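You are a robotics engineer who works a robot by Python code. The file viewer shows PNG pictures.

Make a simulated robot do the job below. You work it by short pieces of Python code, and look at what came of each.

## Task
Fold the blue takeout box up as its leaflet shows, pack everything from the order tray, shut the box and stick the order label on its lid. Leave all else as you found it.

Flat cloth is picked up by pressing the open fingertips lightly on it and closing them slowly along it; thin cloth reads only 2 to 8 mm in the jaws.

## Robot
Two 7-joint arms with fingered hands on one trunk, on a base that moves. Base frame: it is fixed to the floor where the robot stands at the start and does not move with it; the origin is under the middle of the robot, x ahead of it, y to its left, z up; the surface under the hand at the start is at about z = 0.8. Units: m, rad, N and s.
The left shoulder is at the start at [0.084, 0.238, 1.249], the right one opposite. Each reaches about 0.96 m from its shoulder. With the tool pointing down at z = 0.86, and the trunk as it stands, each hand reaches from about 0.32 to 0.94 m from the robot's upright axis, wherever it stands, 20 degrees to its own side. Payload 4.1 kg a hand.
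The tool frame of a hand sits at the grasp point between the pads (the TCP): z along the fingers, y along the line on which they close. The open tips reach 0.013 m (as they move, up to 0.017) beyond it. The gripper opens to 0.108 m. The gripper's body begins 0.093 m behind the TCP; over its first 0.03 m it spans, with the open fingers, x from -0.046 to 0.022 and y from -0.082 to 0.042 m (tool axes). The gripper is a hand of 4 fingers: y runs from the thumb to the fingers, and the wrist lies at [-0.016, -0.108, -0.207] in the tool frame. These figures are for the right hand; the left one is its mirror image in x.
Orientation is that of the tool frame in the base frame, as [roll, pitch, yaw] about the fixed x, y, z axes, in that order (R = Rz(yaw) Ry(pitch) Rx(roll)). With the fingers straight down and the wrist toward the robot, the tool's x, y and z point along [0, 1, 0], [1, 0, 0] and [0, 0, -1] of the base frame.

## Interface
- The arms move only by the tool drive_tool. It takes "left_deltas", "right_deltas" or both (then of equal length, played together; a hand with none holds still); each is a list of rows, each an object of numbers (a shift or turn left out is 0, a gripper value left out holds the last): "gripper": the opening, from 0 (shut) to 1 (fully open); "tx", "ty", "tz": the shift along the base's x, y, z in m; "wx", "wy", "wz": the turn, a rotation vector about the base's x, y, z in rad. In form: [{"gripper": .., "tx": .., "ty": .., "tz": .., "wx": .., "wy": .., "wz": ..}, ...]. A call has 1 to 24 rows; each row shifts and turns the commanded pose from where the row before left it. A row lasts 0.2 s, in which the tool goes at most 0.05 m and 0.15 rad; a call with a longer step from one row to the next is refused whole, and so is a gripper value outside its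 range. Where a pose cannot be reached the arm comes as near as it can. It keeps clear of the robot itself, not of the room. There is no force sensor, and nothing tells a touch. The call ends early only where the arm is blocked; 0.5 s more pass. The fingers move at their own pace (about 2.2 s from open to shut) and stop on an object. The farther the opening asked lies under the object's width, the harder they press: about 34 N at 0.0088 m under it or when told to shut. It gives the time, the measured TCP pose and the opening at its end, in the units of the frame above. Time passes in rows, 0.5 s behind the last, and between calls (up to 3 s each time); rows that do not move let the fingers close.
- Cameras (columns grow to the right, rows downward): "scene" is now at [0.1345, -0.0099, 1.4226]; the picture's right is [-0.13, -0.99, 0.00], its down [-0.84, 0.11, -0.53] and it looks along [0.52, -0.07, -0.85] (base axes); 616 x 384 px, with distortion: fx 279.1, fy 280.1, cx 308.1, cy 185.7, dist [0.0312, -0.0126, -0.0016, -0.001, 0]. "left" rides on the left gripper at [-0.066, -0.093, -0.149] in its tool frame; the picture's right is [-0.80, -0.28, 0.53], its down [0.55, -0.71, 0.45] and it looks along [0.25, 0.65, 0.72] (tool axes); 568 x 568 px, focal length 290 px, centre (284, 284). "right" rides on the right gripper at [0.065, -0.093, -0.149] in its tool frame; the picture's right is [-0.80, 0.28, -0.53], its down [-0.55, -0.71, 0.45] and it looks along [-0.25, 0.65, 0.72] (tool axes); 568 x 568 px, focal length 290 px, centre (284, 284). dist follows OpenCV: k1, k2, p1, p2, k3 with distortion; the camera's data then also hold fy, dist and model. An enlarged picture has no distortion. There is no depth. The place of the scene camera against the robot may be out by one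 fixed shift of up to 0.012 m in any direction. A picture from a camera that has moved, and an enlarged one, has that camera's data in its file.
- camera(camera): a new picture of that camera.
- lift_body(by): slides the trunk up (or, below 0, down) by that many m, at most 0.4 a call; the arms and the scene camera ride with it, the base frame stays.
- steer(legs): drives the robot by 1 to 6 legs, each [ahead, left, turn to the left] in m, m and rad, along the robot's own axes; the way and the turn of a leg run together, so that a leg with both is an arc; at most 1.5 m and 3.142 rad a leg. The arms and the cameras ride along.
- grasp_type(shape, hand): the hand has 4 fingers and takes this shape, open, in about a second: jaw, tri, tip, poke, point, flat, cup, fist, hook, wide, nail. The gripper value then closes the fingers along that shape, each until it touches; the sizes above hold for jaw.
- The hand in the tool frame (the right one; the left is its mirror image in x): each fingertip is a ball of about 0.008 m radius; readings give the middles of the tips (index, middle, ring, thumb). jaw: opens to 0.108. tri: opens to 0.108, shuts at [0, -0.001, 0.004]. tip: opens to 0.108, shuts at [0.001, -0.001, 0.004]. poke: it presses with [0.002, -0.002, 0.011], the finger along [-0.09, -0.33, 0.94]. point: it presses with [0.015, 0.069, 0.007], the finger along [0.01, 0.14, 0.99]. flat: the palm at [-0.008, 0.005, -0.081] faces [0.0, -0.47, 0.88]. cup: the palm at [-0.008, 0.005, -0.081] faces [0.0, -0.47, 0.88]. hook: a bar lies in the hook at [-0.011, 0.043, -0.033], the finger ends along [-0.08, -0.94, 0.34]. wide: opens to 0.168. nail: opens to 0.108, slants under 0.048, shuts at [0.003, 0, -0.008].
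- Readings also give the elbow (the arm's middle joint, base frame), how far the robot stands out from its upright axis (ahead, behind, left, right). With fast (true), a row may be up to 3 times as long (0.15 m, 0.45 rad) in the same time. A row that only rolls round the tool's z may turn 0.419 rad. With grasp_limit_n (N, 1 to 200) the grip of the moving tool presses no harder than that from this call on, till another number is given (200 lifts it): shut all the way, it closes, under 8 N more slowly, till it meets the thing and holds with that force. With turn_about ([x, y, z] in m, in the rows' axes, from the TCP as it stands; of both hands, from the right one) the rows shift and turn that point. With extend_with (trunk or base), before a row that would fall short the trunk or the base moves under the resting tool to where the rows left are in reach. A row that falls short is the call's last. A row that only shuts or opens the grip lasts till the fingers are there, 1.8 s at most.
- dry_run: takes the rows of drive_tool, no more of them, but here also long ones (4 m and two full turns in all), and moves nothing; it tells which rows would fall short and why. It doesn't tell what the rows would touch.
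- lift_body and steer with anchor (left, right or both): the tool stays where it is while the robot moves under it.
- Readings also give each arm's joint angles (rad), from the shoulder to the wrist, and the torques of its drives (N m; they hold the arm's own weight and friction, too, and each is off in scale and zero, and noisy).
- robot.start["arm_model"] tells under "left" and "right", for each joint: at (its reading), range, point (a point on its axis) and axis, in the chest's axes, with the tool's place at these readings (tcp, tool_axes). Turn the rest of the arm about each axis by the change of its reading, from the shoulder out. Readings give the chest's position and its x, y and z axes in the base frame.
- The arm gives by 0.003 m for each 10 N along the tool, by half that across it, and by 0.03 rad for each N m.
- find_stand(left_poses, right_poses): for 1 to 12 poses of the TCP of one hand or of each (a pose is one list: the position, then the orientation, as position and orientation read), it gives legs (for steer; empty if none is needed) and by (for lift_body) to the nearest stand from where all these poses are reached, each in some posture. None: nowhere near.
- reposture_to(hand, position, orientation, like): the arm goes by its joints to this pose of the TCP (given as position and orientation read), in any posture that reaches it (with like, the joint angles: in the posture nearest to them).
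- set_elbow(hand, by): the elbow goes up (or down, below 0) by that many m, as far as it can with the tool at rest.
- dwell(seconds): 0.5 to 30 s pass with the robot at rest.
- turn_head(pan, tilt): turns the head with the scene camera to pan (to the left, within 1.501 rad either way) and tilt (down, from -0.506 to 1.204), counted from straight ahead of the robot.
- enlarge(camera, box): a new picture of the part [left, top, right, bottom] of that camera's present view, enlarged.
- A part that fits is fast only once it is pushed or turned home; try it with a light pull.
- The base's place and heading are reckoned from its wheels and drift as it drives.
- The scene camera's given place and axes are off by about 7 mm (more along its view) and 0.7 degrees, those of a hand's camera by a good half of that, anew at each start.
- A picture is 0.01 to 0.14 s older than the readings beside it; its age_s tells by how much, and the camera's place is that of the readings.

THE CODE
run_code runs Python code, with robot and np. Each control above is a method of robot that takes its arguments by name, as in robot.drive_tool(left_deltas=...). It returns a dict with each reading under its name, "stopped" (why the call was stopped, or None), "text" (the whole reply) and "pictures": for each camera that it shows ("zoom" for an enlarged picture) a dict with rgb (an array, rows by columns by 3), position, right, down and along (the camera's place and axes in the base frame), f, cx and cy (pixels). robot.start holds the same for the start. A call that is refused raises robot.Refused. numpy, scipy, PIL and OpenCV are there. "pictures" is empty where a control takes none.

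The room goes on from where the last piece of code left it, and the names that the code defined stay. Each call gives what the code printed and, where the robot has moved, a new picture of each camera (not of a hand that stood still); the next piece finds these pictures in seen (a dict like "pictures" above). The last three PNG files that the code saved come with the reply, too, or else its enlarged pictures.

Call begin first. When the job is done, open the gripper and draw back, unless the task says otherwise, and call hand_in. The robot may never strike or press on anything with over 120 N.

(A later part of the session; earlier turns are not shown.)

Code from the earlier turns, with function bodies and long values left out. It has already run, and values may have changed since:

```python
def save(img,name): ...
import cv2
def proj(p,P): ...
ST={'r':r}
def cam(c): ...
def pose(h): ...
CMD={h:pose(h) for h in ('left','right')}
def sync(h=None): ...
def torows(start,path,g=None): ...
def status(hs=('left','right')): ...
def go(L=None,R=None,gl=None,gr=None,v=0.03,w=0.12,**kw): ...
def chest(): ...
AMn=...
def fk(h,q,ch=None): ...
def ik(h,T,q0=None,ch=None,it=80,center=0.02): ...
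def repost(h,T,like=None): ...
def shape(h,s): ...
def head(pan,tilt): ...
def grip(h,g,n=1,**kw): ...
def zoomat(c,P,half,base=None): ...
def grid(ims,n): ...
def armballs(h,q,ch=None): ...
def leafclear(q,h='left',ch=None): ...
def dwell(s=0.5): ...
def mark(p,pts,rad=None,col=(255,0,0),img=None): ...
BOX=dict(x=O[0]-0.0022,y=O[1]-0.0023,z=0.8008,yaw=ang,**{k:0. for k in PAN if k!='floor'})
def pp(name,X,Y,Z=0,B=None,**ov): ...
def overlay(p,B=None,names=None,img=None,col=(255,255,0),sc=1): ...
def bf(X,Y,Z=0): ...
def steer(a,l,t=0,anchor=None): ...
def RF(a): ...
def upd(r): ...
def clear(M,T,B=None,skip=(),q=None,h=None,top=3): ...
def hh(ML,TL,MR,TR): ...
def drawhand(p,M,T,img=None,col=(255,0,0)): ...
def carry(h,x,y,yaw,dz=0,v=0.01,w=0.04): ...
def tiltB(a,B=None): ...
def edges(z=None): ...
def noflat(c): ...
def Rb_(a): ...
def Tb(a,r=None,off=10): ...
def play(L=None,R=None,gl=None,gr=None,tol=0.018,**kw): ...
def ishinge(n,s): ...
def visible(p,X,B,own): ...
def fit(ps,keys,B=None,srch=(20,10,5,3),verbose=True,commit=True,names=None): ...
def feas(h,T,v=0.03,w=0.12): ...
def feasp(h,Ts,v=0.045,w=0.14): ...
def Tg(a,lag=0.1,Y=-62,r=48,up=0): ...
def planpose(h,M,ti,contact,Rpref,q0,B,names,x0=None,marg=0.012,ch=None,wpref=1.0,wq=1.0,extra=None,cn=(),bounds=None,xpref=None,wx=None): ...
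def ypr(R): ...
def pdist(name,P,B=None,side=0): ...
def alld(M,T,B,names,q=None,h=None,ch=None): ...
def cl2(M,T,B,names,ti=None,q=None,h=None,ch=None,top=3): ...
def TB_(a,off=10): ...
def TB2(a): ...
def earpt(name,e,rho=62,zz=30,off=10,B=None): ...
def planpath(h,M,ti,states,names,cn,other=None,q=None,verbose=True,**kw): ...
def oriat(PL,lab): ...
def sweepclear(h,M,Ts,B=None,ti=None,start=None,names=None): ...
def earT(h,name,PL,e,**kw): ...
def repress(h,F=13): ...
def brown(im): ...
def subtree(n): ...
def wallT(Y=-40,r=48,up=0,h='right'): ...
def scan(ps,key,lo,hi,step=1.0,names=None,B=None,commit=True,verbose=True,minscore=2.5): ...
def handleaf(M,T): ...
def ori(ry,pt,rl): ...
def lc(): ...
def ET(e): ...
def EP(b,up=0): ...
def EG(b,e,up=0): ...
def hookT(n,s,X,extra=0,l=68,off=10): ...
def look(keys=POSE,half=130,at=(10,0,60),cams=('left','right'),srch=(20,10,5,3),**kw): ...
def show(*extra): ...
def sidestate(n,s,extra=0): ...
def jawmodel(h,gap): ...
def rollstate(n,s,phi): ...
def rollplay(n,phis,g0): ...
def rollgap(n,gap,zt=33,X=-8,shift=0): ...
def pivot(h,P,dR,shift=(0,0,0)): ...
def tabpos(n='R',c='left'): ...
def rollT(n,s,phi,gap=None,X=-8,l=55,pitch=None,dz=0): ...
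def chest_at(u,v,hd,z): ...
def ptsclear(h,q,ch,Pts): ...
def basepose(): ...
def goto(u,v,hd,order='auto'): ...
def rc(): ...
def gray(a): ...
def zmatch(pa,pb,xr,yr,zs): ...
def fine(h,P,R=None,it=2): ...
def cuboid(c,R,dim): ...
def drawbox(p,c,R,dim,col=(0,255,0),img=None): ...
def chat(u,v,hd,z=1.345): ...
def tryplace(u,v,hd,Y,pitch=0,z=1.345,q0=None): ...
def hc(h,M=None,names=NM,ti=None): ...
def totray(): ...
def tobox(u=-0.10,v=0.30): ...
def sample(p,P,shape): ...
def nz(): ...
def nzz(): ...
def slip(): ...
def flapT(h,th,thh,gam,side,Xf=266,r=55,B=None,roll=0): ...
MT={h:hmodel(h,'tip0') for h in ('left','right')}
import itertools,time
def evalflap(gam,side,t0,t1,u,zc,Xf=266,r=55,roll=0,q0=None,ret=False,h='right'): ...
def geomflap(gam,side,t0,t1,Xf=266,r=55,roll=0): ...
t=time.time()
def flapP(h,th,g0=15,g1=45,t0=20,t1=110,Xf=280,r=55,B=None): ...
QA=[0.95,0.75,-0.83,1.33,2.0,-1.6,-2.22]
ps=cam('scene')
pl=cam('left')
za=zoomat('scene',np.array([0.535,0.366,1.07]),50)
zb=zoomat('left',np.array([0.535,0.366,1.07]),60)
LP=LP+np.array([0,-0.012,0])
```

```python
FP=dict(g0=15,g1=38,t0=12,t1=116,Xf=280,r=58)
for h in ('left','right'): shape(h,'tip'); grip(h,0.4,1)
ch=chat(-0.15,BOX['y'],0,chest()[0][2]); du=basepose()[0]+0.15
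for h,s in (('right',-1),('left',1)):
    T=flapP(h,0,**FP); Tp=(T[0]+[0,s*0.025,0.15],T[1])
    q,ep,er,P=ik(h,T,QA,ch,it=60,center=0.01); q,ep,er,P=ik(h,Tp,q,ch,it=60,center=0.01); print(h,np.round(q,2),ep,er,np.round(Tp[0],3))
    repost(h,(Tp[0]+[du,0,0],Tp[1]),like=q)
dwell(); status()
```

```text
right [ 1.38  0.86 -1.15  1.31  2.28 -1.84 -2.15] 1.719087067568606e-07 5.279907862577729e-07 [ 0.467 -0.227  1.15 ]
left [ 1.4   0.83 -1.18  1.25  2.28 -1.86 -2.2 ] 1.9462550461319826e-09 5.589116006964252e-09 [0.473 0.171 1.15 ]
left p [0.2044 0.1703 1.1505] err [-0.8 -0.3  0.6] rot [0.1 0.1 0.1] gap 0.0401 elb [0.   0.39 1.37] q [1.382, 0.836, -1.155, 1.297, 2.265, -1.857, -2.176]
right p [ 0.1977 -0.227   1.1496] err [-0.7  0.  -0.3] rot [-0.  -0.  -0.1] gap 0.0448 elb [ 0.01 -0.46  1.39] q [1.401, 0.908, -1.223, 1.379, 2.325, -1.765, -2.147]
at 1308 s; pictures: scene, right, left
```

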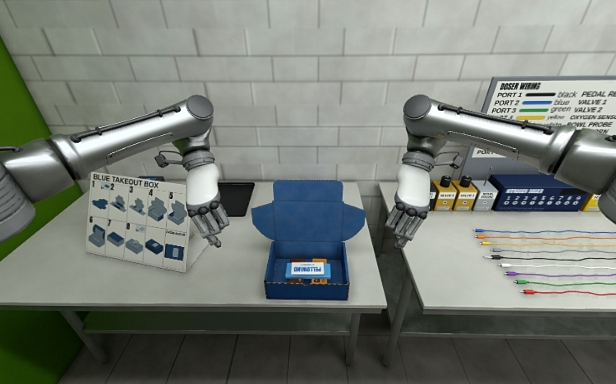

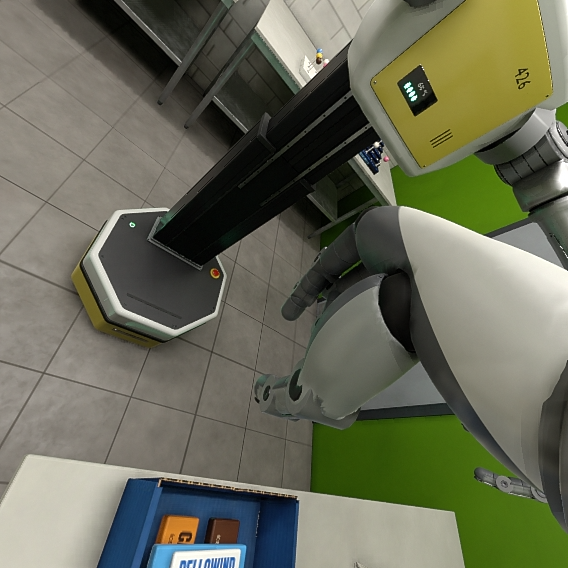

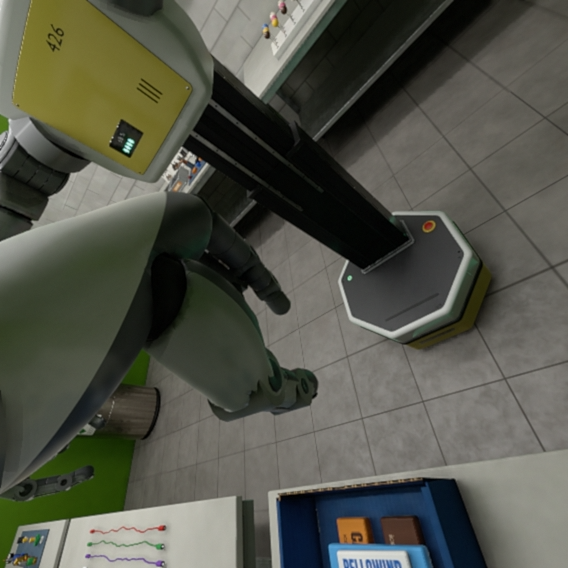

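```python
u,v,hd=basepose(); steer(-0.15-u,-(-0.15-u)*hd); dwell(); sync(); head(0,0.6); lc()
ps=look(keys=('x','y','yaw','lid','tuck','dL','dR'),half=110,at=(40,0,150)); status()
save(overlay(ps[0],BOX),'zs.png'); save(overlay(ps[1],BOX),'zl.png'); save(overlay(ps[2],BOX),'zr.png')
```

```text
base [-0.1483 -0.034 ] 0.012
leaf 0.18
fit n=917 inl=0.87 x=0.3716 y=-0.02564 yaw=-1.622 lid=-1.184 tuck=-2.423 dL=-1.996 dR=0.7604
left p [0.476  0.168  1.1497] err [-0.1 -0.2 -0.2] rot [0. 0. 0.] gap 0.0401 elb [0.28 0.38 1.38] q [1.381, 0.836, -1.155, 1.295, 2.265, -1.859, -2.178]
right p [ 0.4664 -0.231   1.1494] err [-0.2 -0.1  0.1] rot [-0.1 -0.1 -0.1] gap 0.0448 elb [ 0.27 -0.46  1.39] q [1.401, 0.908, -1.223, 1.379, 2.325, -1.765, -2.147]
at 1313 s; pictures: scene, right, left, zs.png, zl.png, zr.png
```

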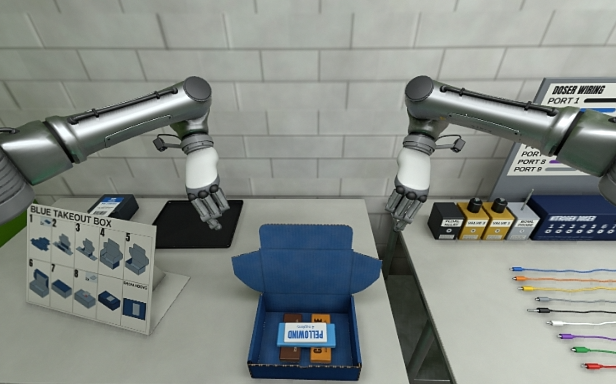

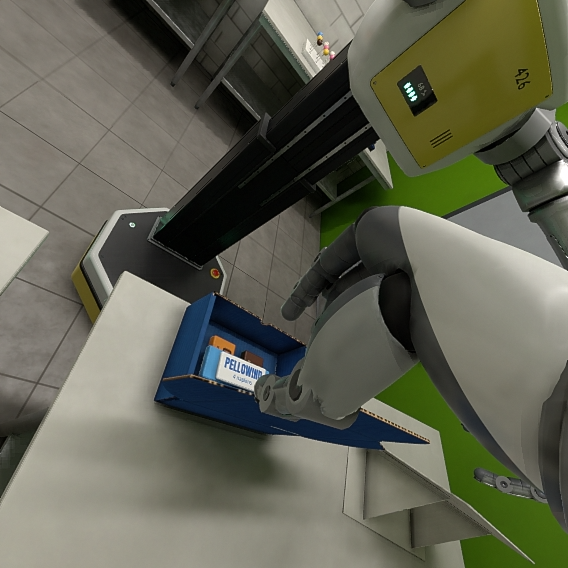

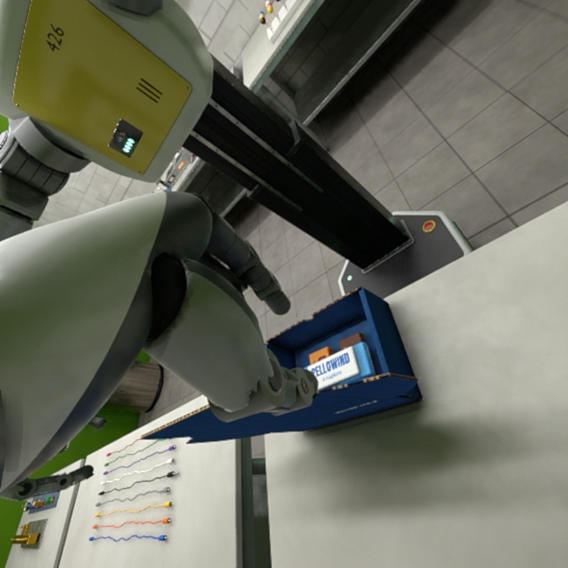

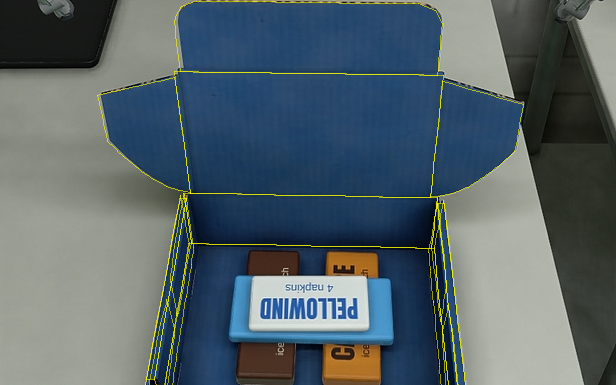

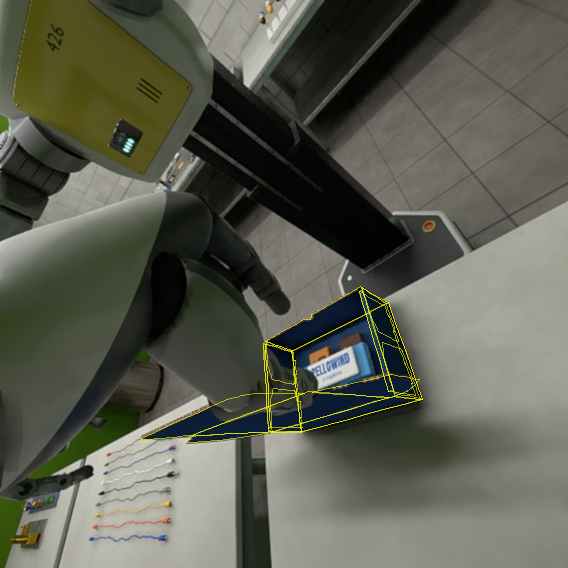

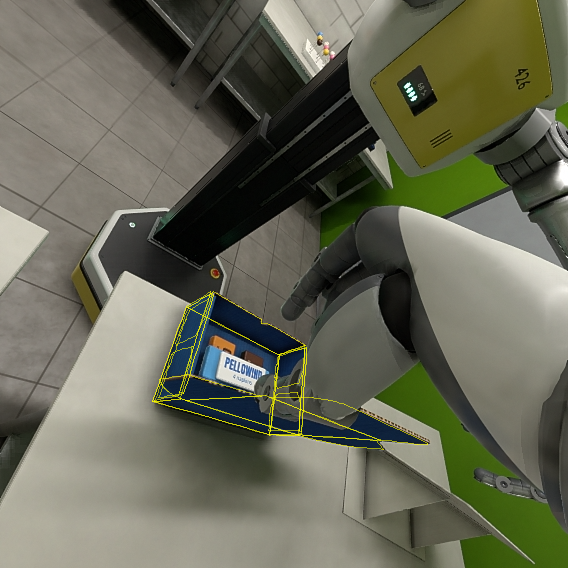

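```python
BOX['dL']=-0.7; BOX['dR']=0.0
def fpre(h,d): 
    T=flapP(h,0,**FP); return (T[0]-T[1][:,2]*d,T[1])
rows={h+'_deltas':torows(CMD[h],[fpre(h,0.05)]+[flapP(h,th,**FP) for th in np.linspace(0,134,16)]) for h in ('left','right')}
print(robot.dry_run(**rows)['text'][:600])
go(L=fpre('left',0.05),R=fpre('right',0.05),v=0.02); lc()
for h in ('left','right'): print(fine(h,fpre(h,0.05)[0]))
ps=look(keys=('x','y','yaw','lid','dL','dR'),half=110,at=(40,0,150))
d0={k:BOX[k] for k in ('dL','dR')}
def fP(h,th): return flapP(h,th,**FP)
go(L=fP('left',d0['dL']),R=fP('right',d0['dR']),v=0.012); lc(); dwell(); status()
for h in ('left','right'): save(zoomat(h,pose(h)[0],110)['rgb'],h+'.png')
save(zoomat('scene',bf(60,0,170),130)['rgb'],'zs.png')
```

```text
every row is in reach
left fingertips at the last pose, as now bent (base frame): [[0.349, -0.419, 0.997], [0.313, -0.406, 1.05], [0.318, -0.398, 1.067], [0.317, -0.369, 1.002]]
right fingertips at the last pose, as now bent (base frame): [[0.366, -0.518, 0.999], [0.335, -0.541, 1.05], [0.343, -0.547, 1.068], [0.351, -0.573, 1.003]]
leaf 0.094
[ 0.6 -0.1  0.3]
[ 1.3  0.9 -0.8]
fit n=809 inl=0.85 x=0.37 y=-0.02556 yaw=-1.568 lid=-1.513 dL=-2.597 dR=0.7808
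leaf 0.076
left p [0.4741 0.1458 0.9996] err [ 0.2  0.3 -0. ] rot [0.1 0.2 0.2] gap 0.0401 elb [0.28 0.34 1.28] q [1.199, 0.654, -1.18, 1.155, 2.059, -1.773, -2.332]
right p [ 0.4621 -0.2029  1.0002] err [ 1.1 -0.8  0.3] rot [-0.2 -0.2  0.4] gap 0.0448 elb [ 0.28 -0.43  1.3 ] q [1.199, 0.744, -1.236, 1.292, 2.135, -1.632, -2.229]
at 1320 s; pictures: scene, right, left, left.png, right.png, zs.png
```

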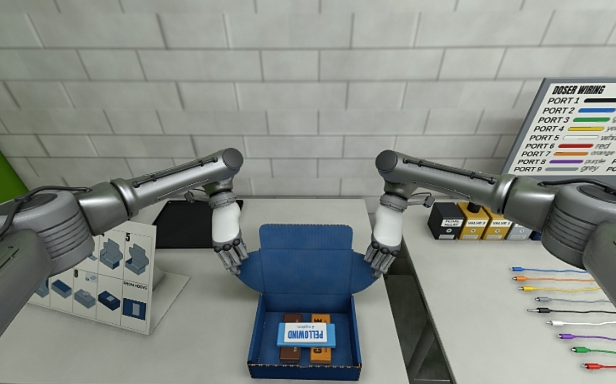

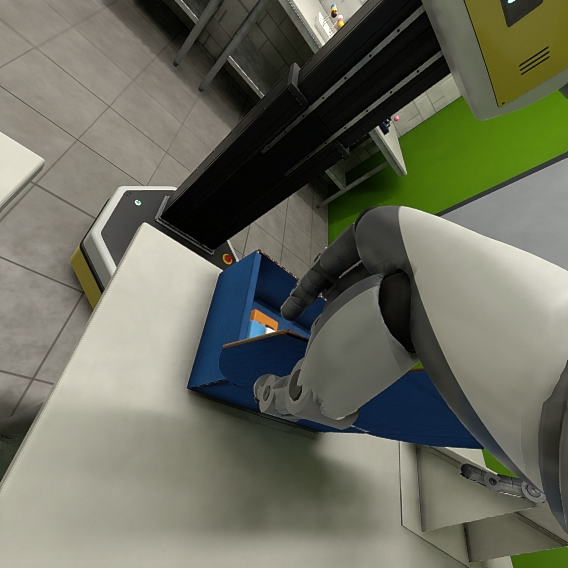

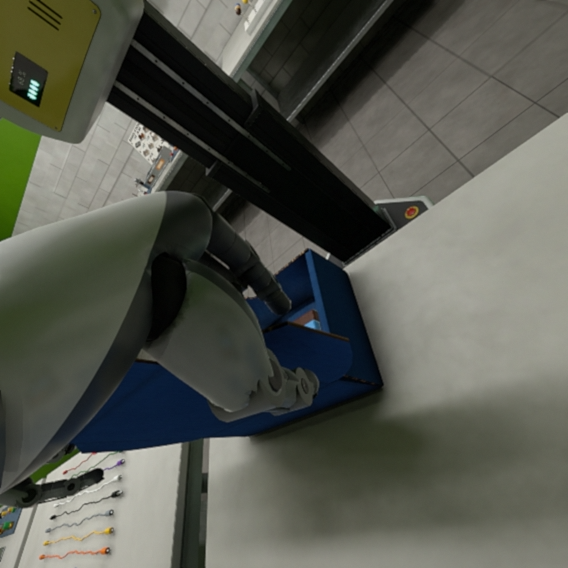

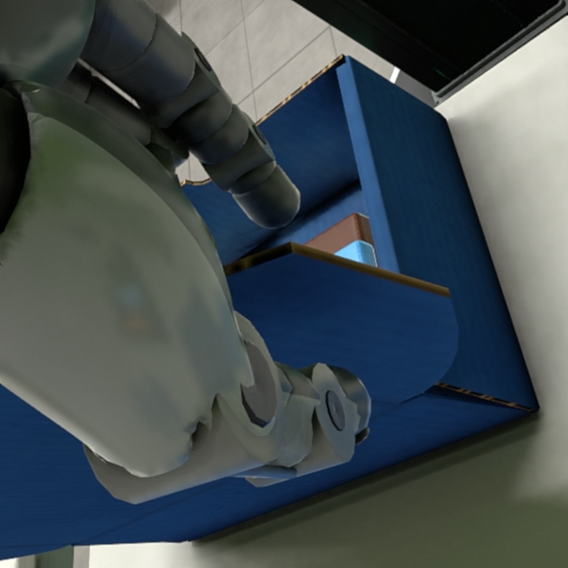

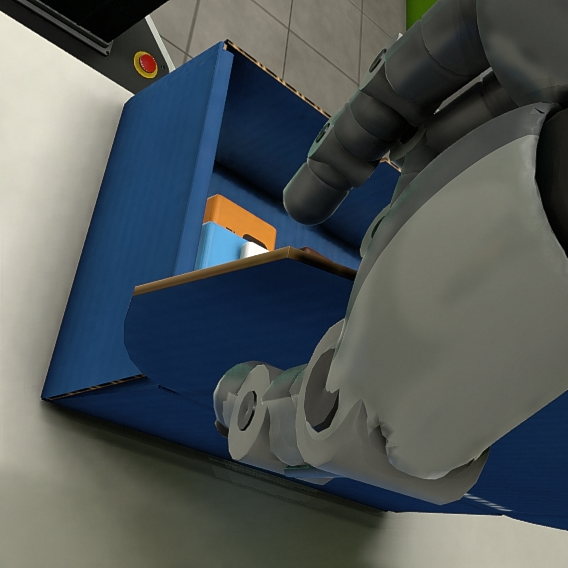

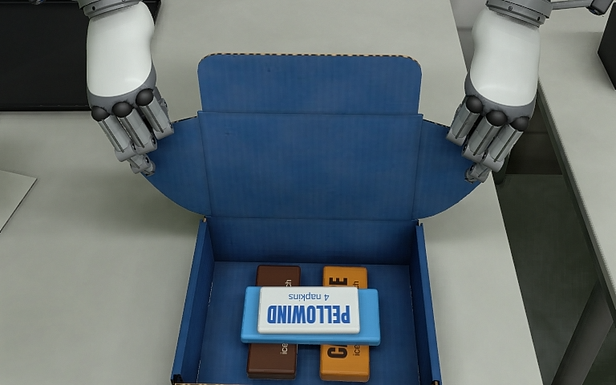

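```python
def grip2(gl,gr,n=1,**kw):
    r=upd(robot.drive_tool(left_deltas=[{'gripper':float(gl)}]*n,right_deltas=[{'gripper':float(gr)}]*n,**kw))
    if r['stopped']: print('STOPPED',r['stopped'])
    return r
grip2(0,0,2,grasp_limit_n=10); dwell()
def gaps(): return [ST['r'][h+'_finger_gap'] for h in ('left','right')]
def errs(): return [np.round((pose(h)[0]-CMD[h][0])*1000,1).tolist() for h in ('left','right')]
print(gaps(),[np.round(np.array(ST['r'][h+'_fingertips'])[[0,3]]*1000,1).tolist() for h in ('left','right')])
BF=dict(BOX)
def fP(h,th): return flapP(h,th,B=BF,**FP)
def fold2(a,b,step=4):
    ths=np.linspace(a,b,int(np.ceil(abs(b-a)/step))+1)[1:]
    play(L=[fP('left',t) for t in ths],R=[fP('right',t) for t in ths]); BOX['dL']=BOX['dR']=b; print(b,gaps(),errs())
fold2(0,20); fold2(20,45)
ps=look(keys=('x','y','yaw','lid','dL','dR'),half=110,at=(40,0,150)); lc()
for h in ('left','right'): save(zoomat(h,pose(h)[0],110)['rgb'],h+'.png')
save(overlay(ps[0],BOX),'zs.png')
```

```text
[0.0, 0.0003] [[[-2.8, 3.7, 4.2], [-1.2, -10.1, 2.4]], [[4.1, 3.9, 3.5], [0.6, -9.6, 3.1]]]
20 [0.0, 0.0003] [[-0.7, -0.4, -1.3], [1.7, -0.6, 1.3]]
45 [0.0, 0.0003] [[-0.3, 0.3, 0.5], [-0.7, -0.4, 0.2]]
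fit n=644 inl=0.80 x=0.3699 y=-0.02478 yaw=-1.498 lid=-0.7844 dL=37.12 dR=37.97
leaf 0.112
at 1328 s; pictures: scene, right, left, left.png, right.png, zs.png
```

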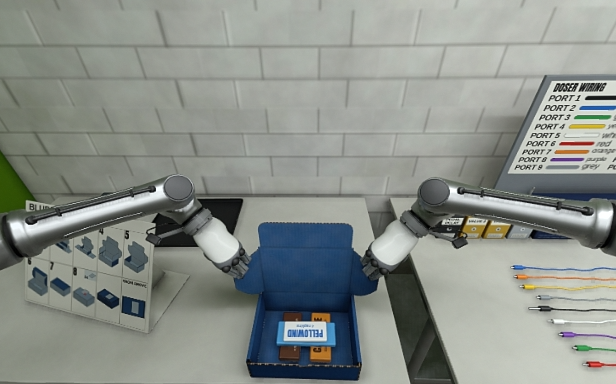

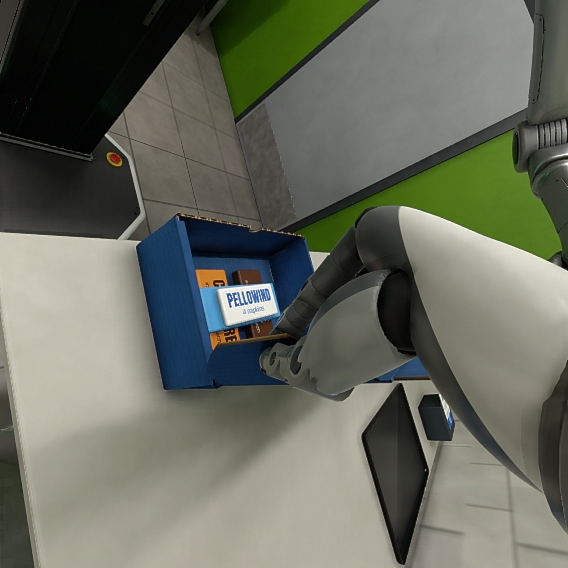

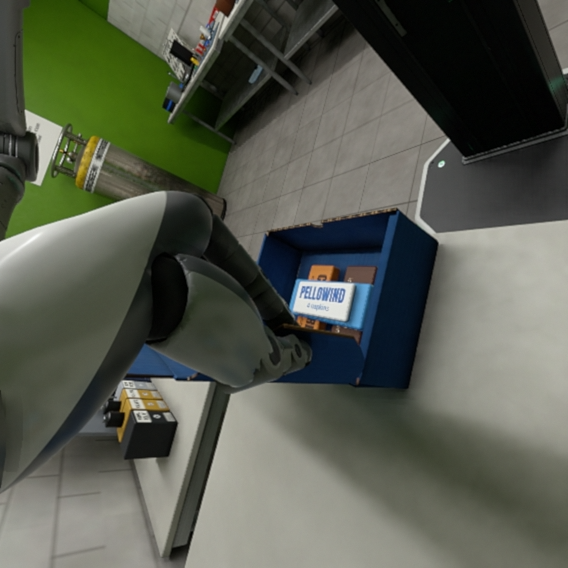

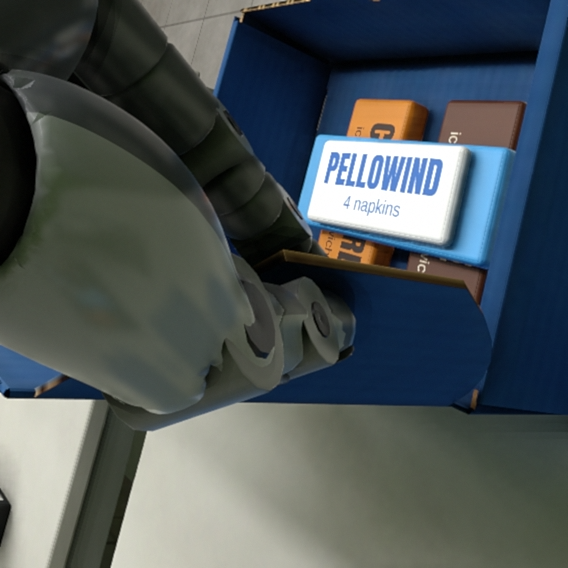

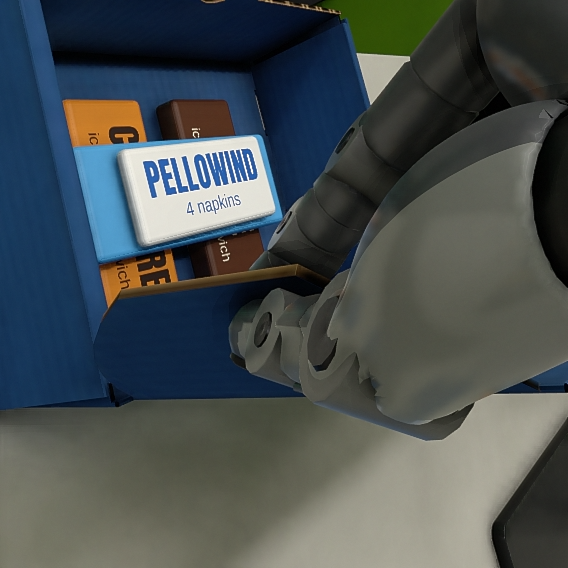

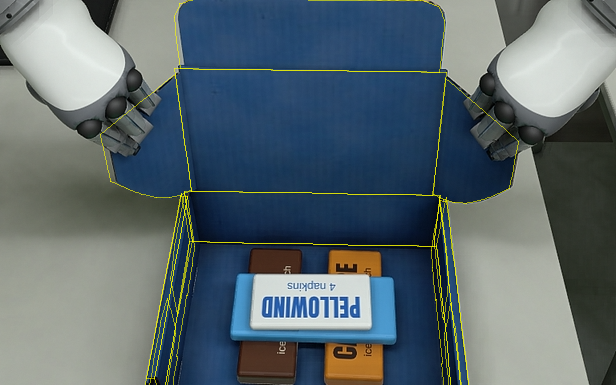

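```python
fold2(45,80); fold2(80,110); BOX['dL']=BOX['dR']=103
ps=look(keys=('x','y','yaw','lid','dL','dR'),half=110,at=(40,0,150)); status()
print([np.round(np.array(ST['r'][h+'_fingertips'])[[0,3]]*1000,1).tolist() for h in ('left','right')])
save(overlay(ps[1],BOX),'zl.png'); save(overlay(ps[2],BOX),'zr.png'); save(overlay(ps[0],BOX),'zs.png')
```

```text
80 [0.0, 0.0003] [[-0.7, -0.2, -0.6], [2.8, -0.1, -0.4]]
110 [0.0, 0.0003] [[0.6, 1.0, -0.4], [1.5, 1.2, -0.3]]
fit n=754 inl=0.74 x=0.3746 y=-0.0228 yaw=-0.6986 lid=1.159 dL=111.5 dR=105.7
left p [0.4155 0.0708 1.0035] err [ 0.6  0.9 -0.4] rot [-0.2  0.3 -0.3] gap 0.0 elb [0.16 0.47 1.19] q [0.716, 0.93, -1.121, 2.224, 0.593, -0.862, -0.143]
right p [ 0.4111 -0.1222  1.0034] err [ 1.5  1.1 -0.5] rot [0.1 0.3 0.1] gap 0.0003 elb [ 0.17 -0.53  1.19] q [0.75, 0.929, -1.196, 2.241, 0.475, -0.895, 0.023]
[[[-1.8, 3.4, 4.3], [-0.8, -10.0, 2.8]], [[2.7, 2.4, 3.4], [1.3, -11.2, 3.1]]]
at 1333 s; pictures: scene, right, left, zl.png, zr.png, zs.png
```

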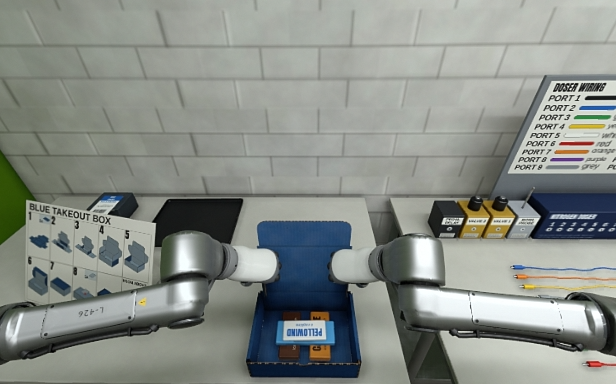

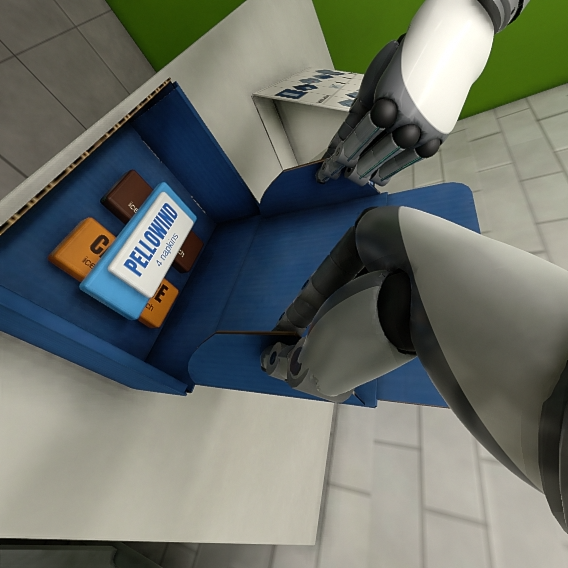

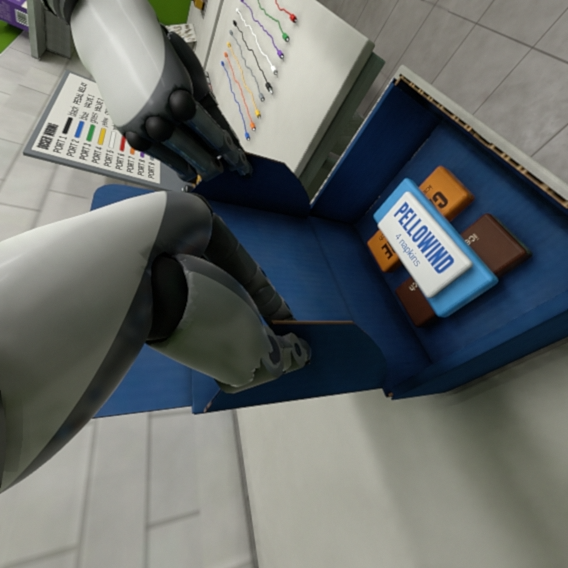

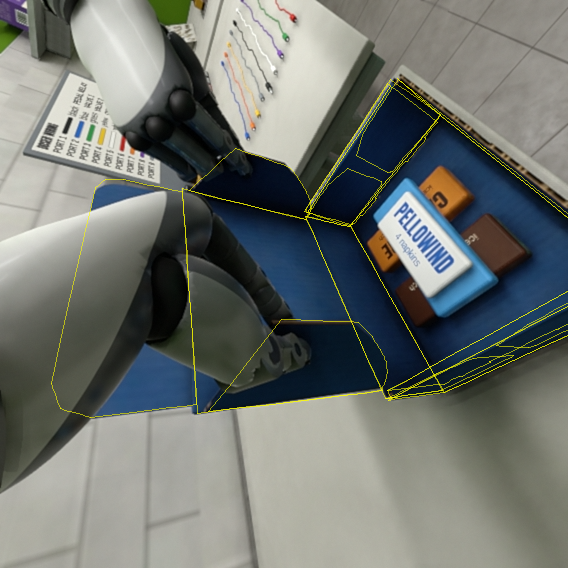

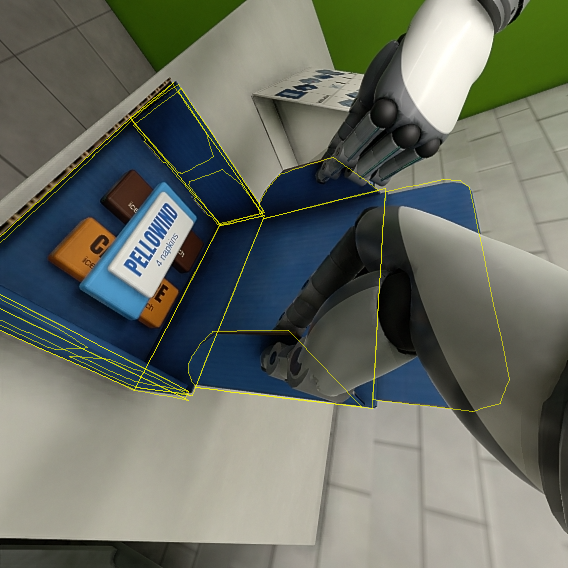

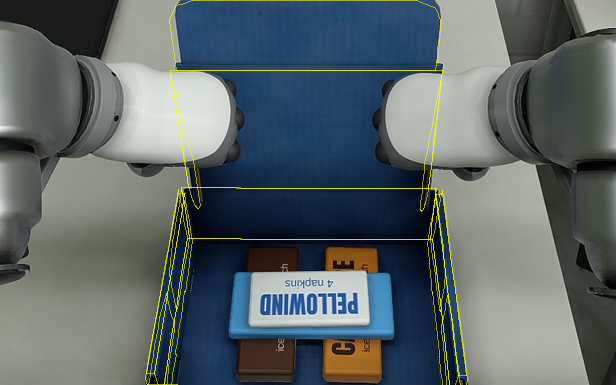

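```python
BOX.update(x=0.371,y=-0.0245,yaw=-1.5,lid=-2)
for c in (ps,[ps[0]],ps[1:]):
    Bx=fit(c,('x','y','yaw','B','F','lid','dL','dR','tuck'),srch=(20,10,5,3),commit=(len(c)==3))
save(overlay(ps[1],BOX),'zl.png'); save(overlay(ps[2],BOX),'zr.png'); save(overlay(ps[0],BOX),'zs.png')
```

```text
fit n=711 inl=0.87 x=0.3748 y=-0.02274 yaw=-0.7682 B=95.11 F=86.04 lid=-10.25 dL=114.2 dR=103 tuck=-1.376
fit n=163 inl=0.93 x=0.4144 y=-0.02392 yaw=-1.326 B=99.64(?2) F=112.9(?2) lid=-7.133(?2) dL=109.1 dR=101.1 tuck=-8.039(?3)
fit n=607 inl=0.75 x=0.3748 y=-0.0227 yaw=-0.91 B=91.01 F=85.95 lid=-5.185 dL=111.1 dR=105.1 tuck=0.928(?2)
at 1333 s; pictures: zl.png, zr.png, zs.png
```

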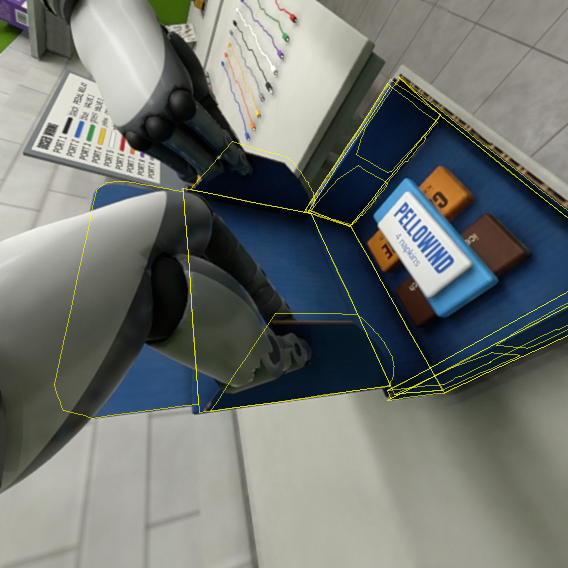

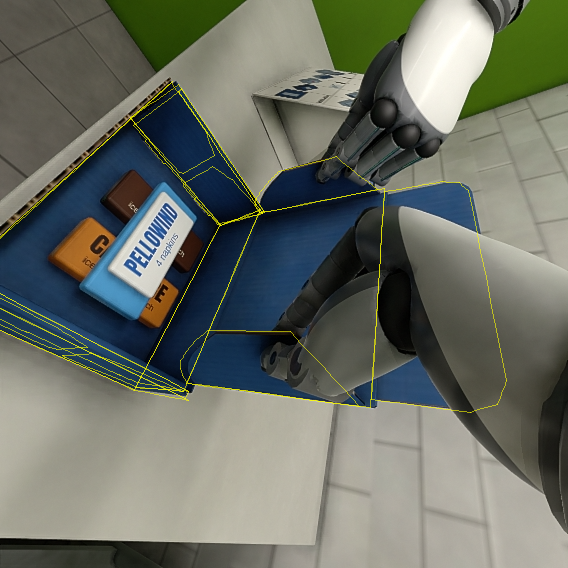

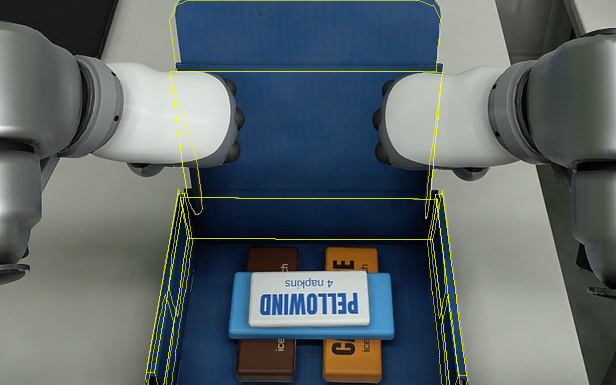

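```python
BOX.update(x=0.371,y=-0.0235,yaw=-1.2,lid=-1,B=87.3,F=87,dL=108,dR=105,tuck=-1.5)
Bx=fit(ps,('x','y','yaw','z','pitch','roll','lid','dL','dR'),srch=(20,10,5,3),commit=False)
save(overlay(ps[1],Bx),'zl.png'); save(overlay(ps[2],Bx),'zr.png'); save(overlay(ps[0],Bx),'zs.png')
```

```text
fit n=764 inl=0.79 x=0.3748 y=-0.02262 yaw=-0.7973 z=0.8003 pitch=-0.8854 roll=0.2142 lid=-0.8602 dL=112 dR=106.2
at 1333 s; pictures: zl.png, zr.png, zs.png
```

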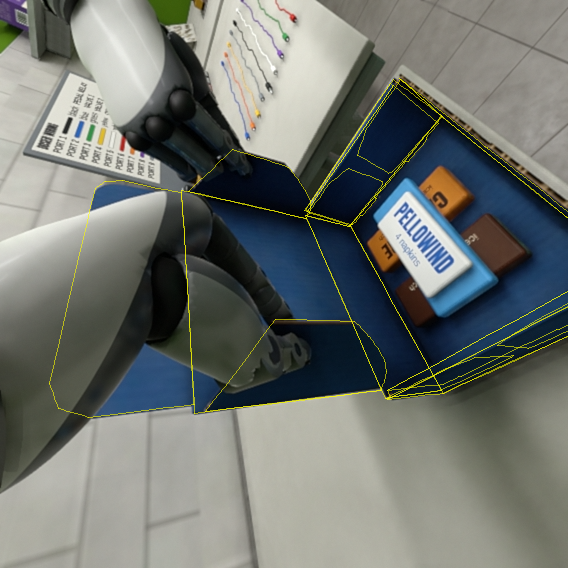

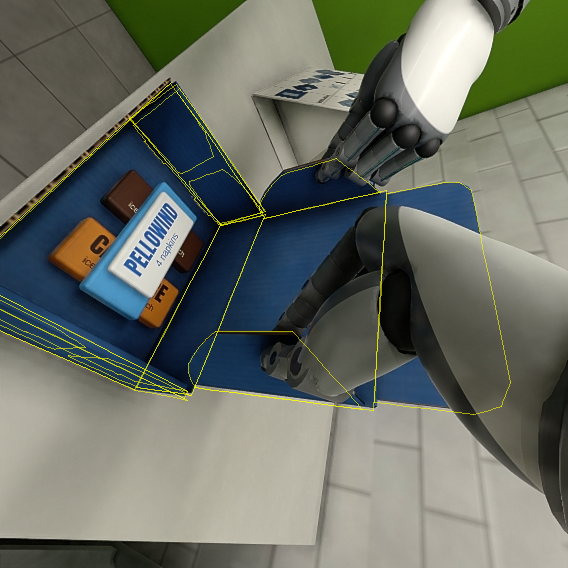

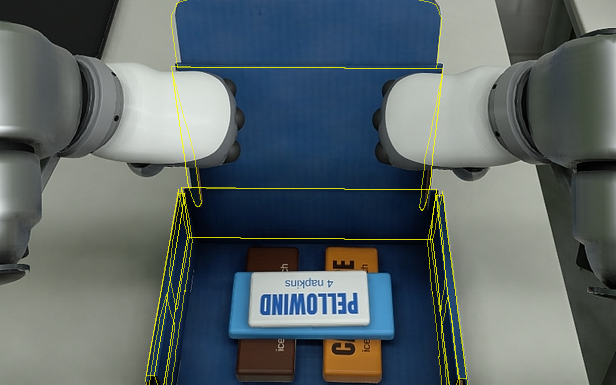

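```python
BOX.update(x=0.3748,y=-0.0227,yaw=-0.8,lid=0.5,dL=112,dR=106)
BF['y']+=0.0028; BF['yaw']+=0.4
fold2(110,130,step=3); BOX['dL']=BOX['dR']=129
ps=look(keys=('x','y','yaw','lid','dL','dR'),half=110,at=(40,0,150)); status()
save(overlay(ps[1],BOX),'zl.png'); save(overlay(ps[2],BOX),'zr.png'); save(overlay(ps[0],BOX),'zs.png')
```

```text
130 [0.0, 0.0003] [[-0.9, 0.7, 0.1], [2.0, -0.1, -0.2]]
fit n=576 inl=0.82 x=0.377 y=-0.023 yaw=-0.228 lid=0.9165 dL=128.2 dR=126.1
left p [0.4224 0.0558 1.0032] err [-1.5  0.6  0. ] rot [-0.1  0.3  0. ] gap 0.0 elb [0.16 0.42 1.14] q [0.653, 0.75, -1.1, 2.204, 0.269, -1.162, 0.108]
right p [ 0.4223 -0.1029  1.0028] err [ 1.7 -0.1 -0.4] rot [0.1 0.1 0.2] gap 0.0003 elb [ 0.18 -0.48  1.14] q [0.714, 0.74, -1.182, 2.199, 0.218, -1.206, 0.237]
at 1335 s; pictures: scene, right, left, zl.png, zr.png, zs.png
```

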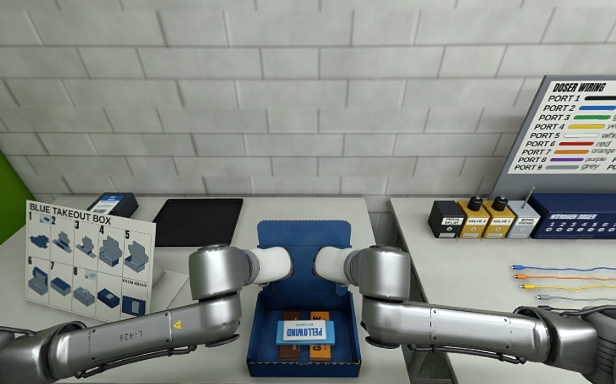

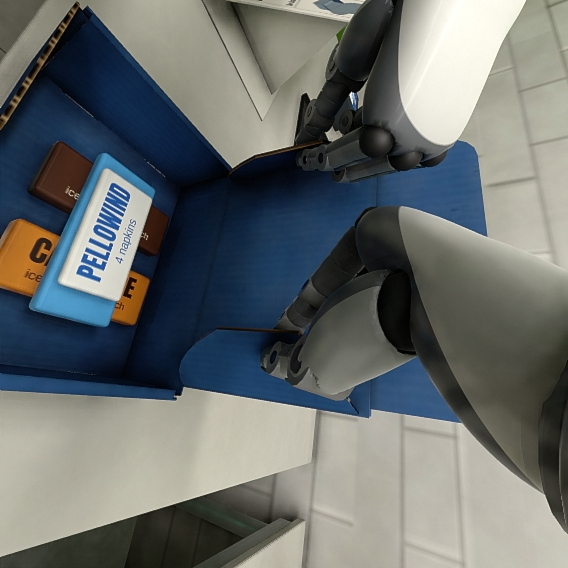

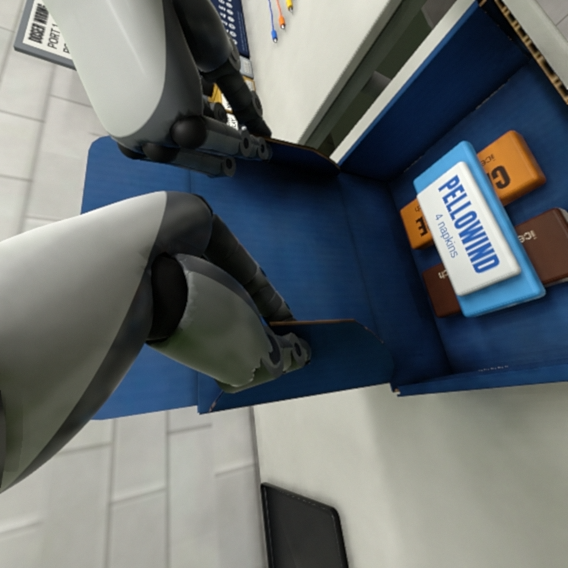

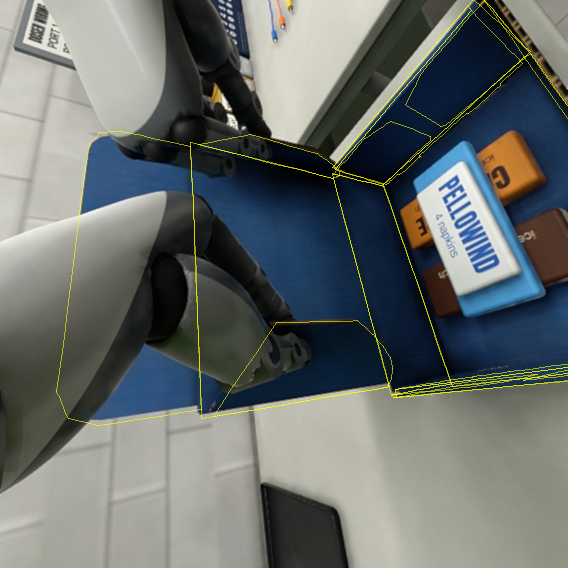

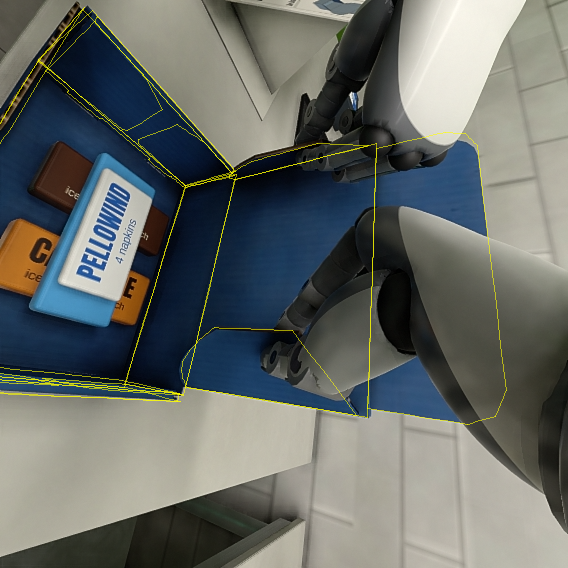

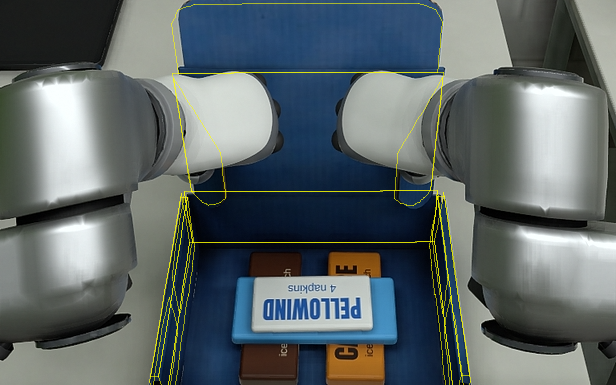

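```python
fold2(130,134,step=2); fold2(134,96,step=4); grip2(0.35,0.35,2); dwell(1)
BOX.update(dL=92,dR=92,lid=-1,x=0.374)
ps=look(keys=('x','y','yaw','lid','dL','dR'),half=110,at=(40,0,150)); status()
save(overlay(ps[1],BOX),'zl.png'); save(overlay(ps[2],BOX),'zr.png'); save(overlay(ps[0],BOX),'zs.png')
```

```text
134 [0.0, 0.0003] [[0.1, -0.8, 0.5], [1.5, -0.4, 1.5]]
96 [0.0, 0.0003] [[-0.9, -0.5, -0.0], [1.2, 0.2, 1.2]]
fit n=613 inl=0.80 x=0.3725 y=-0.02414 yaw=-0.7029 lid=-0.655 dL=94.26 dR=90.98
left p [0.4108 0.0877 1.0033] err [-0.6  0.9 -0.8] rot [0.1 0.  0.1] gap 0.0389 elb [0.16 0.49 1.24] q [0.822, 1.049, -1.204, 2.204, 0.885, -0.677, -0.389]
right p [ 0.408  -0.1337  1.0055] err [1.1 0.3 1.4] rot [-0.2 -0.  -0.2] gap 0.0368 elb [ 0.18 -0.55  1.24] q [0.857, 1.038, -1.278, 2.224, 0.731, -0.682, -0.199]
at 1342 s; pictures: scene, right, left, zl.png, zr.png, zs.png
```

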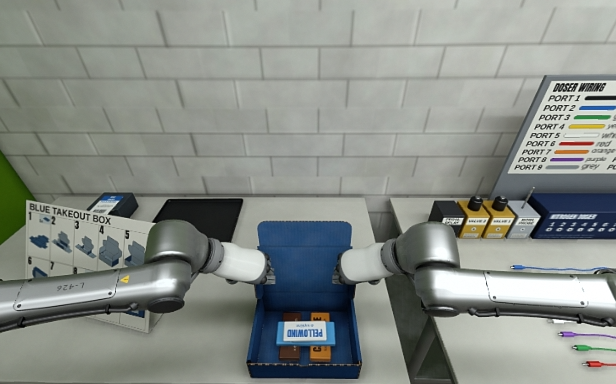

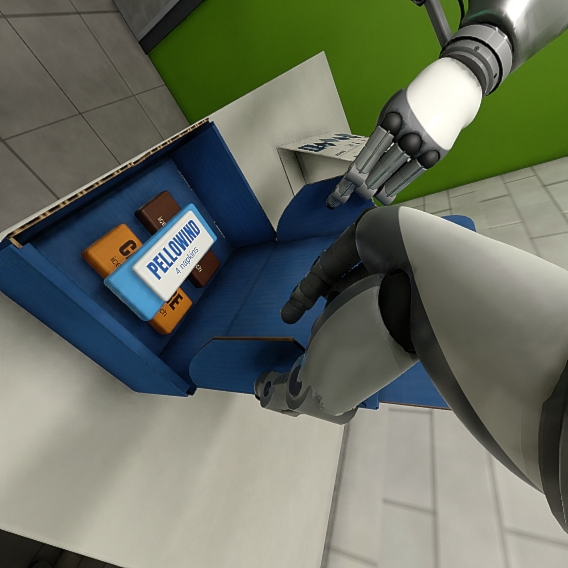

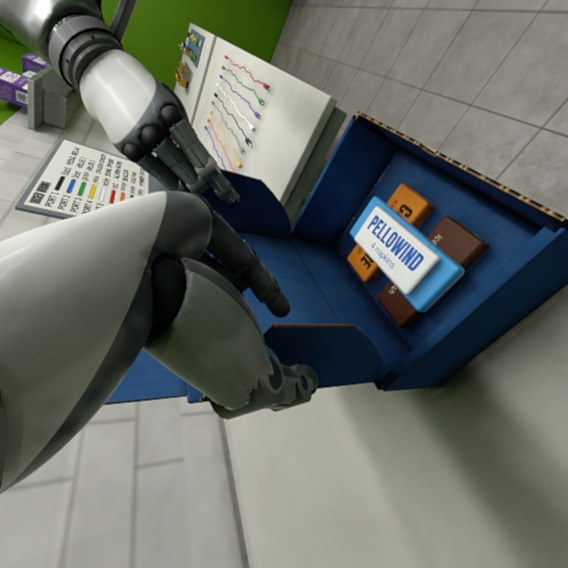

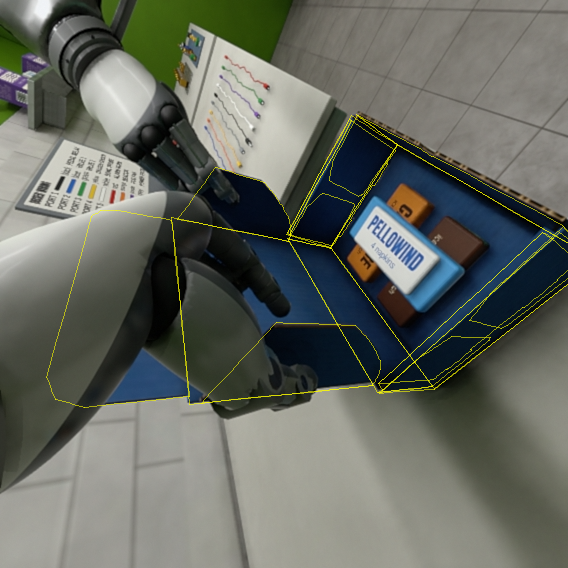

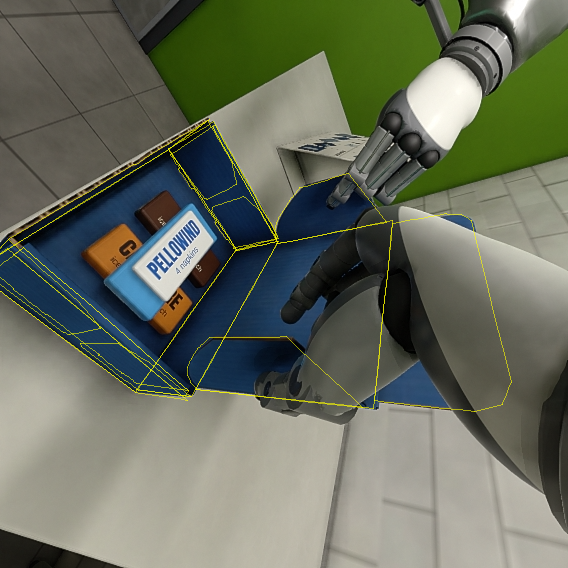

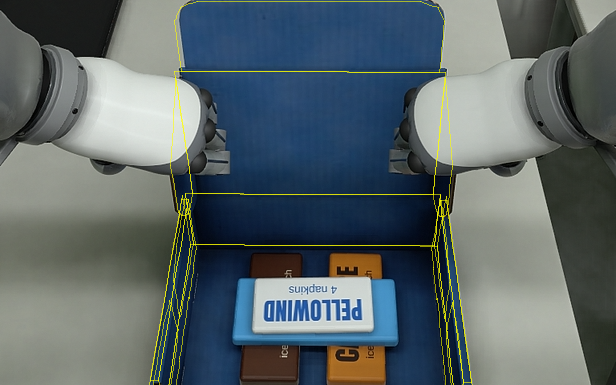

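```python
def back(h,d): return (CMD[h][0]-CMD[h][1][:,2]*d,CMD[h][1])
go(L=back('left',0.04),R=back('right',0.04),v=0.01)
go(L=CMD['left'][0]+[0,0.07,0.03],R=CMD['right'][0]+[0,-0.07,0.03],v=0.02); lc()
ps=look(keys=('x','y','yaw','lid','dL','dR','tuck','F'),half=90,at=(40,0,170))
zl=zoomat('scene',pp('dL',250,160),35); zr=zoomat('scene',pp('dR',250,-160),35)
Bx=fit([ps[0],zl,zr],('y','yaw','lid','dL','dR'),srch=(10,5,3),commit=False)
save(grid([overlay(zl,Bx),overlay(zr,Bx)],2),'zf.png'); save(ps[0]['rgb'],'zs.png')
```

```text
leaf 0.233
fit n=963 inl=0.83 x=0.3717 y=-0.02447 yaw=-0.4673 lid=-0.6611 dL=94.55 dR=90.86 tuck=-24.75(?5) F=88.48
fit n=201 inl=0.88 y=-0.02413 yaw=-0.8561 lid=-1.417 dL=94.23 dR=90.35
at 1345 s; pictures: scene, right, left, zf.png, zs.png
```

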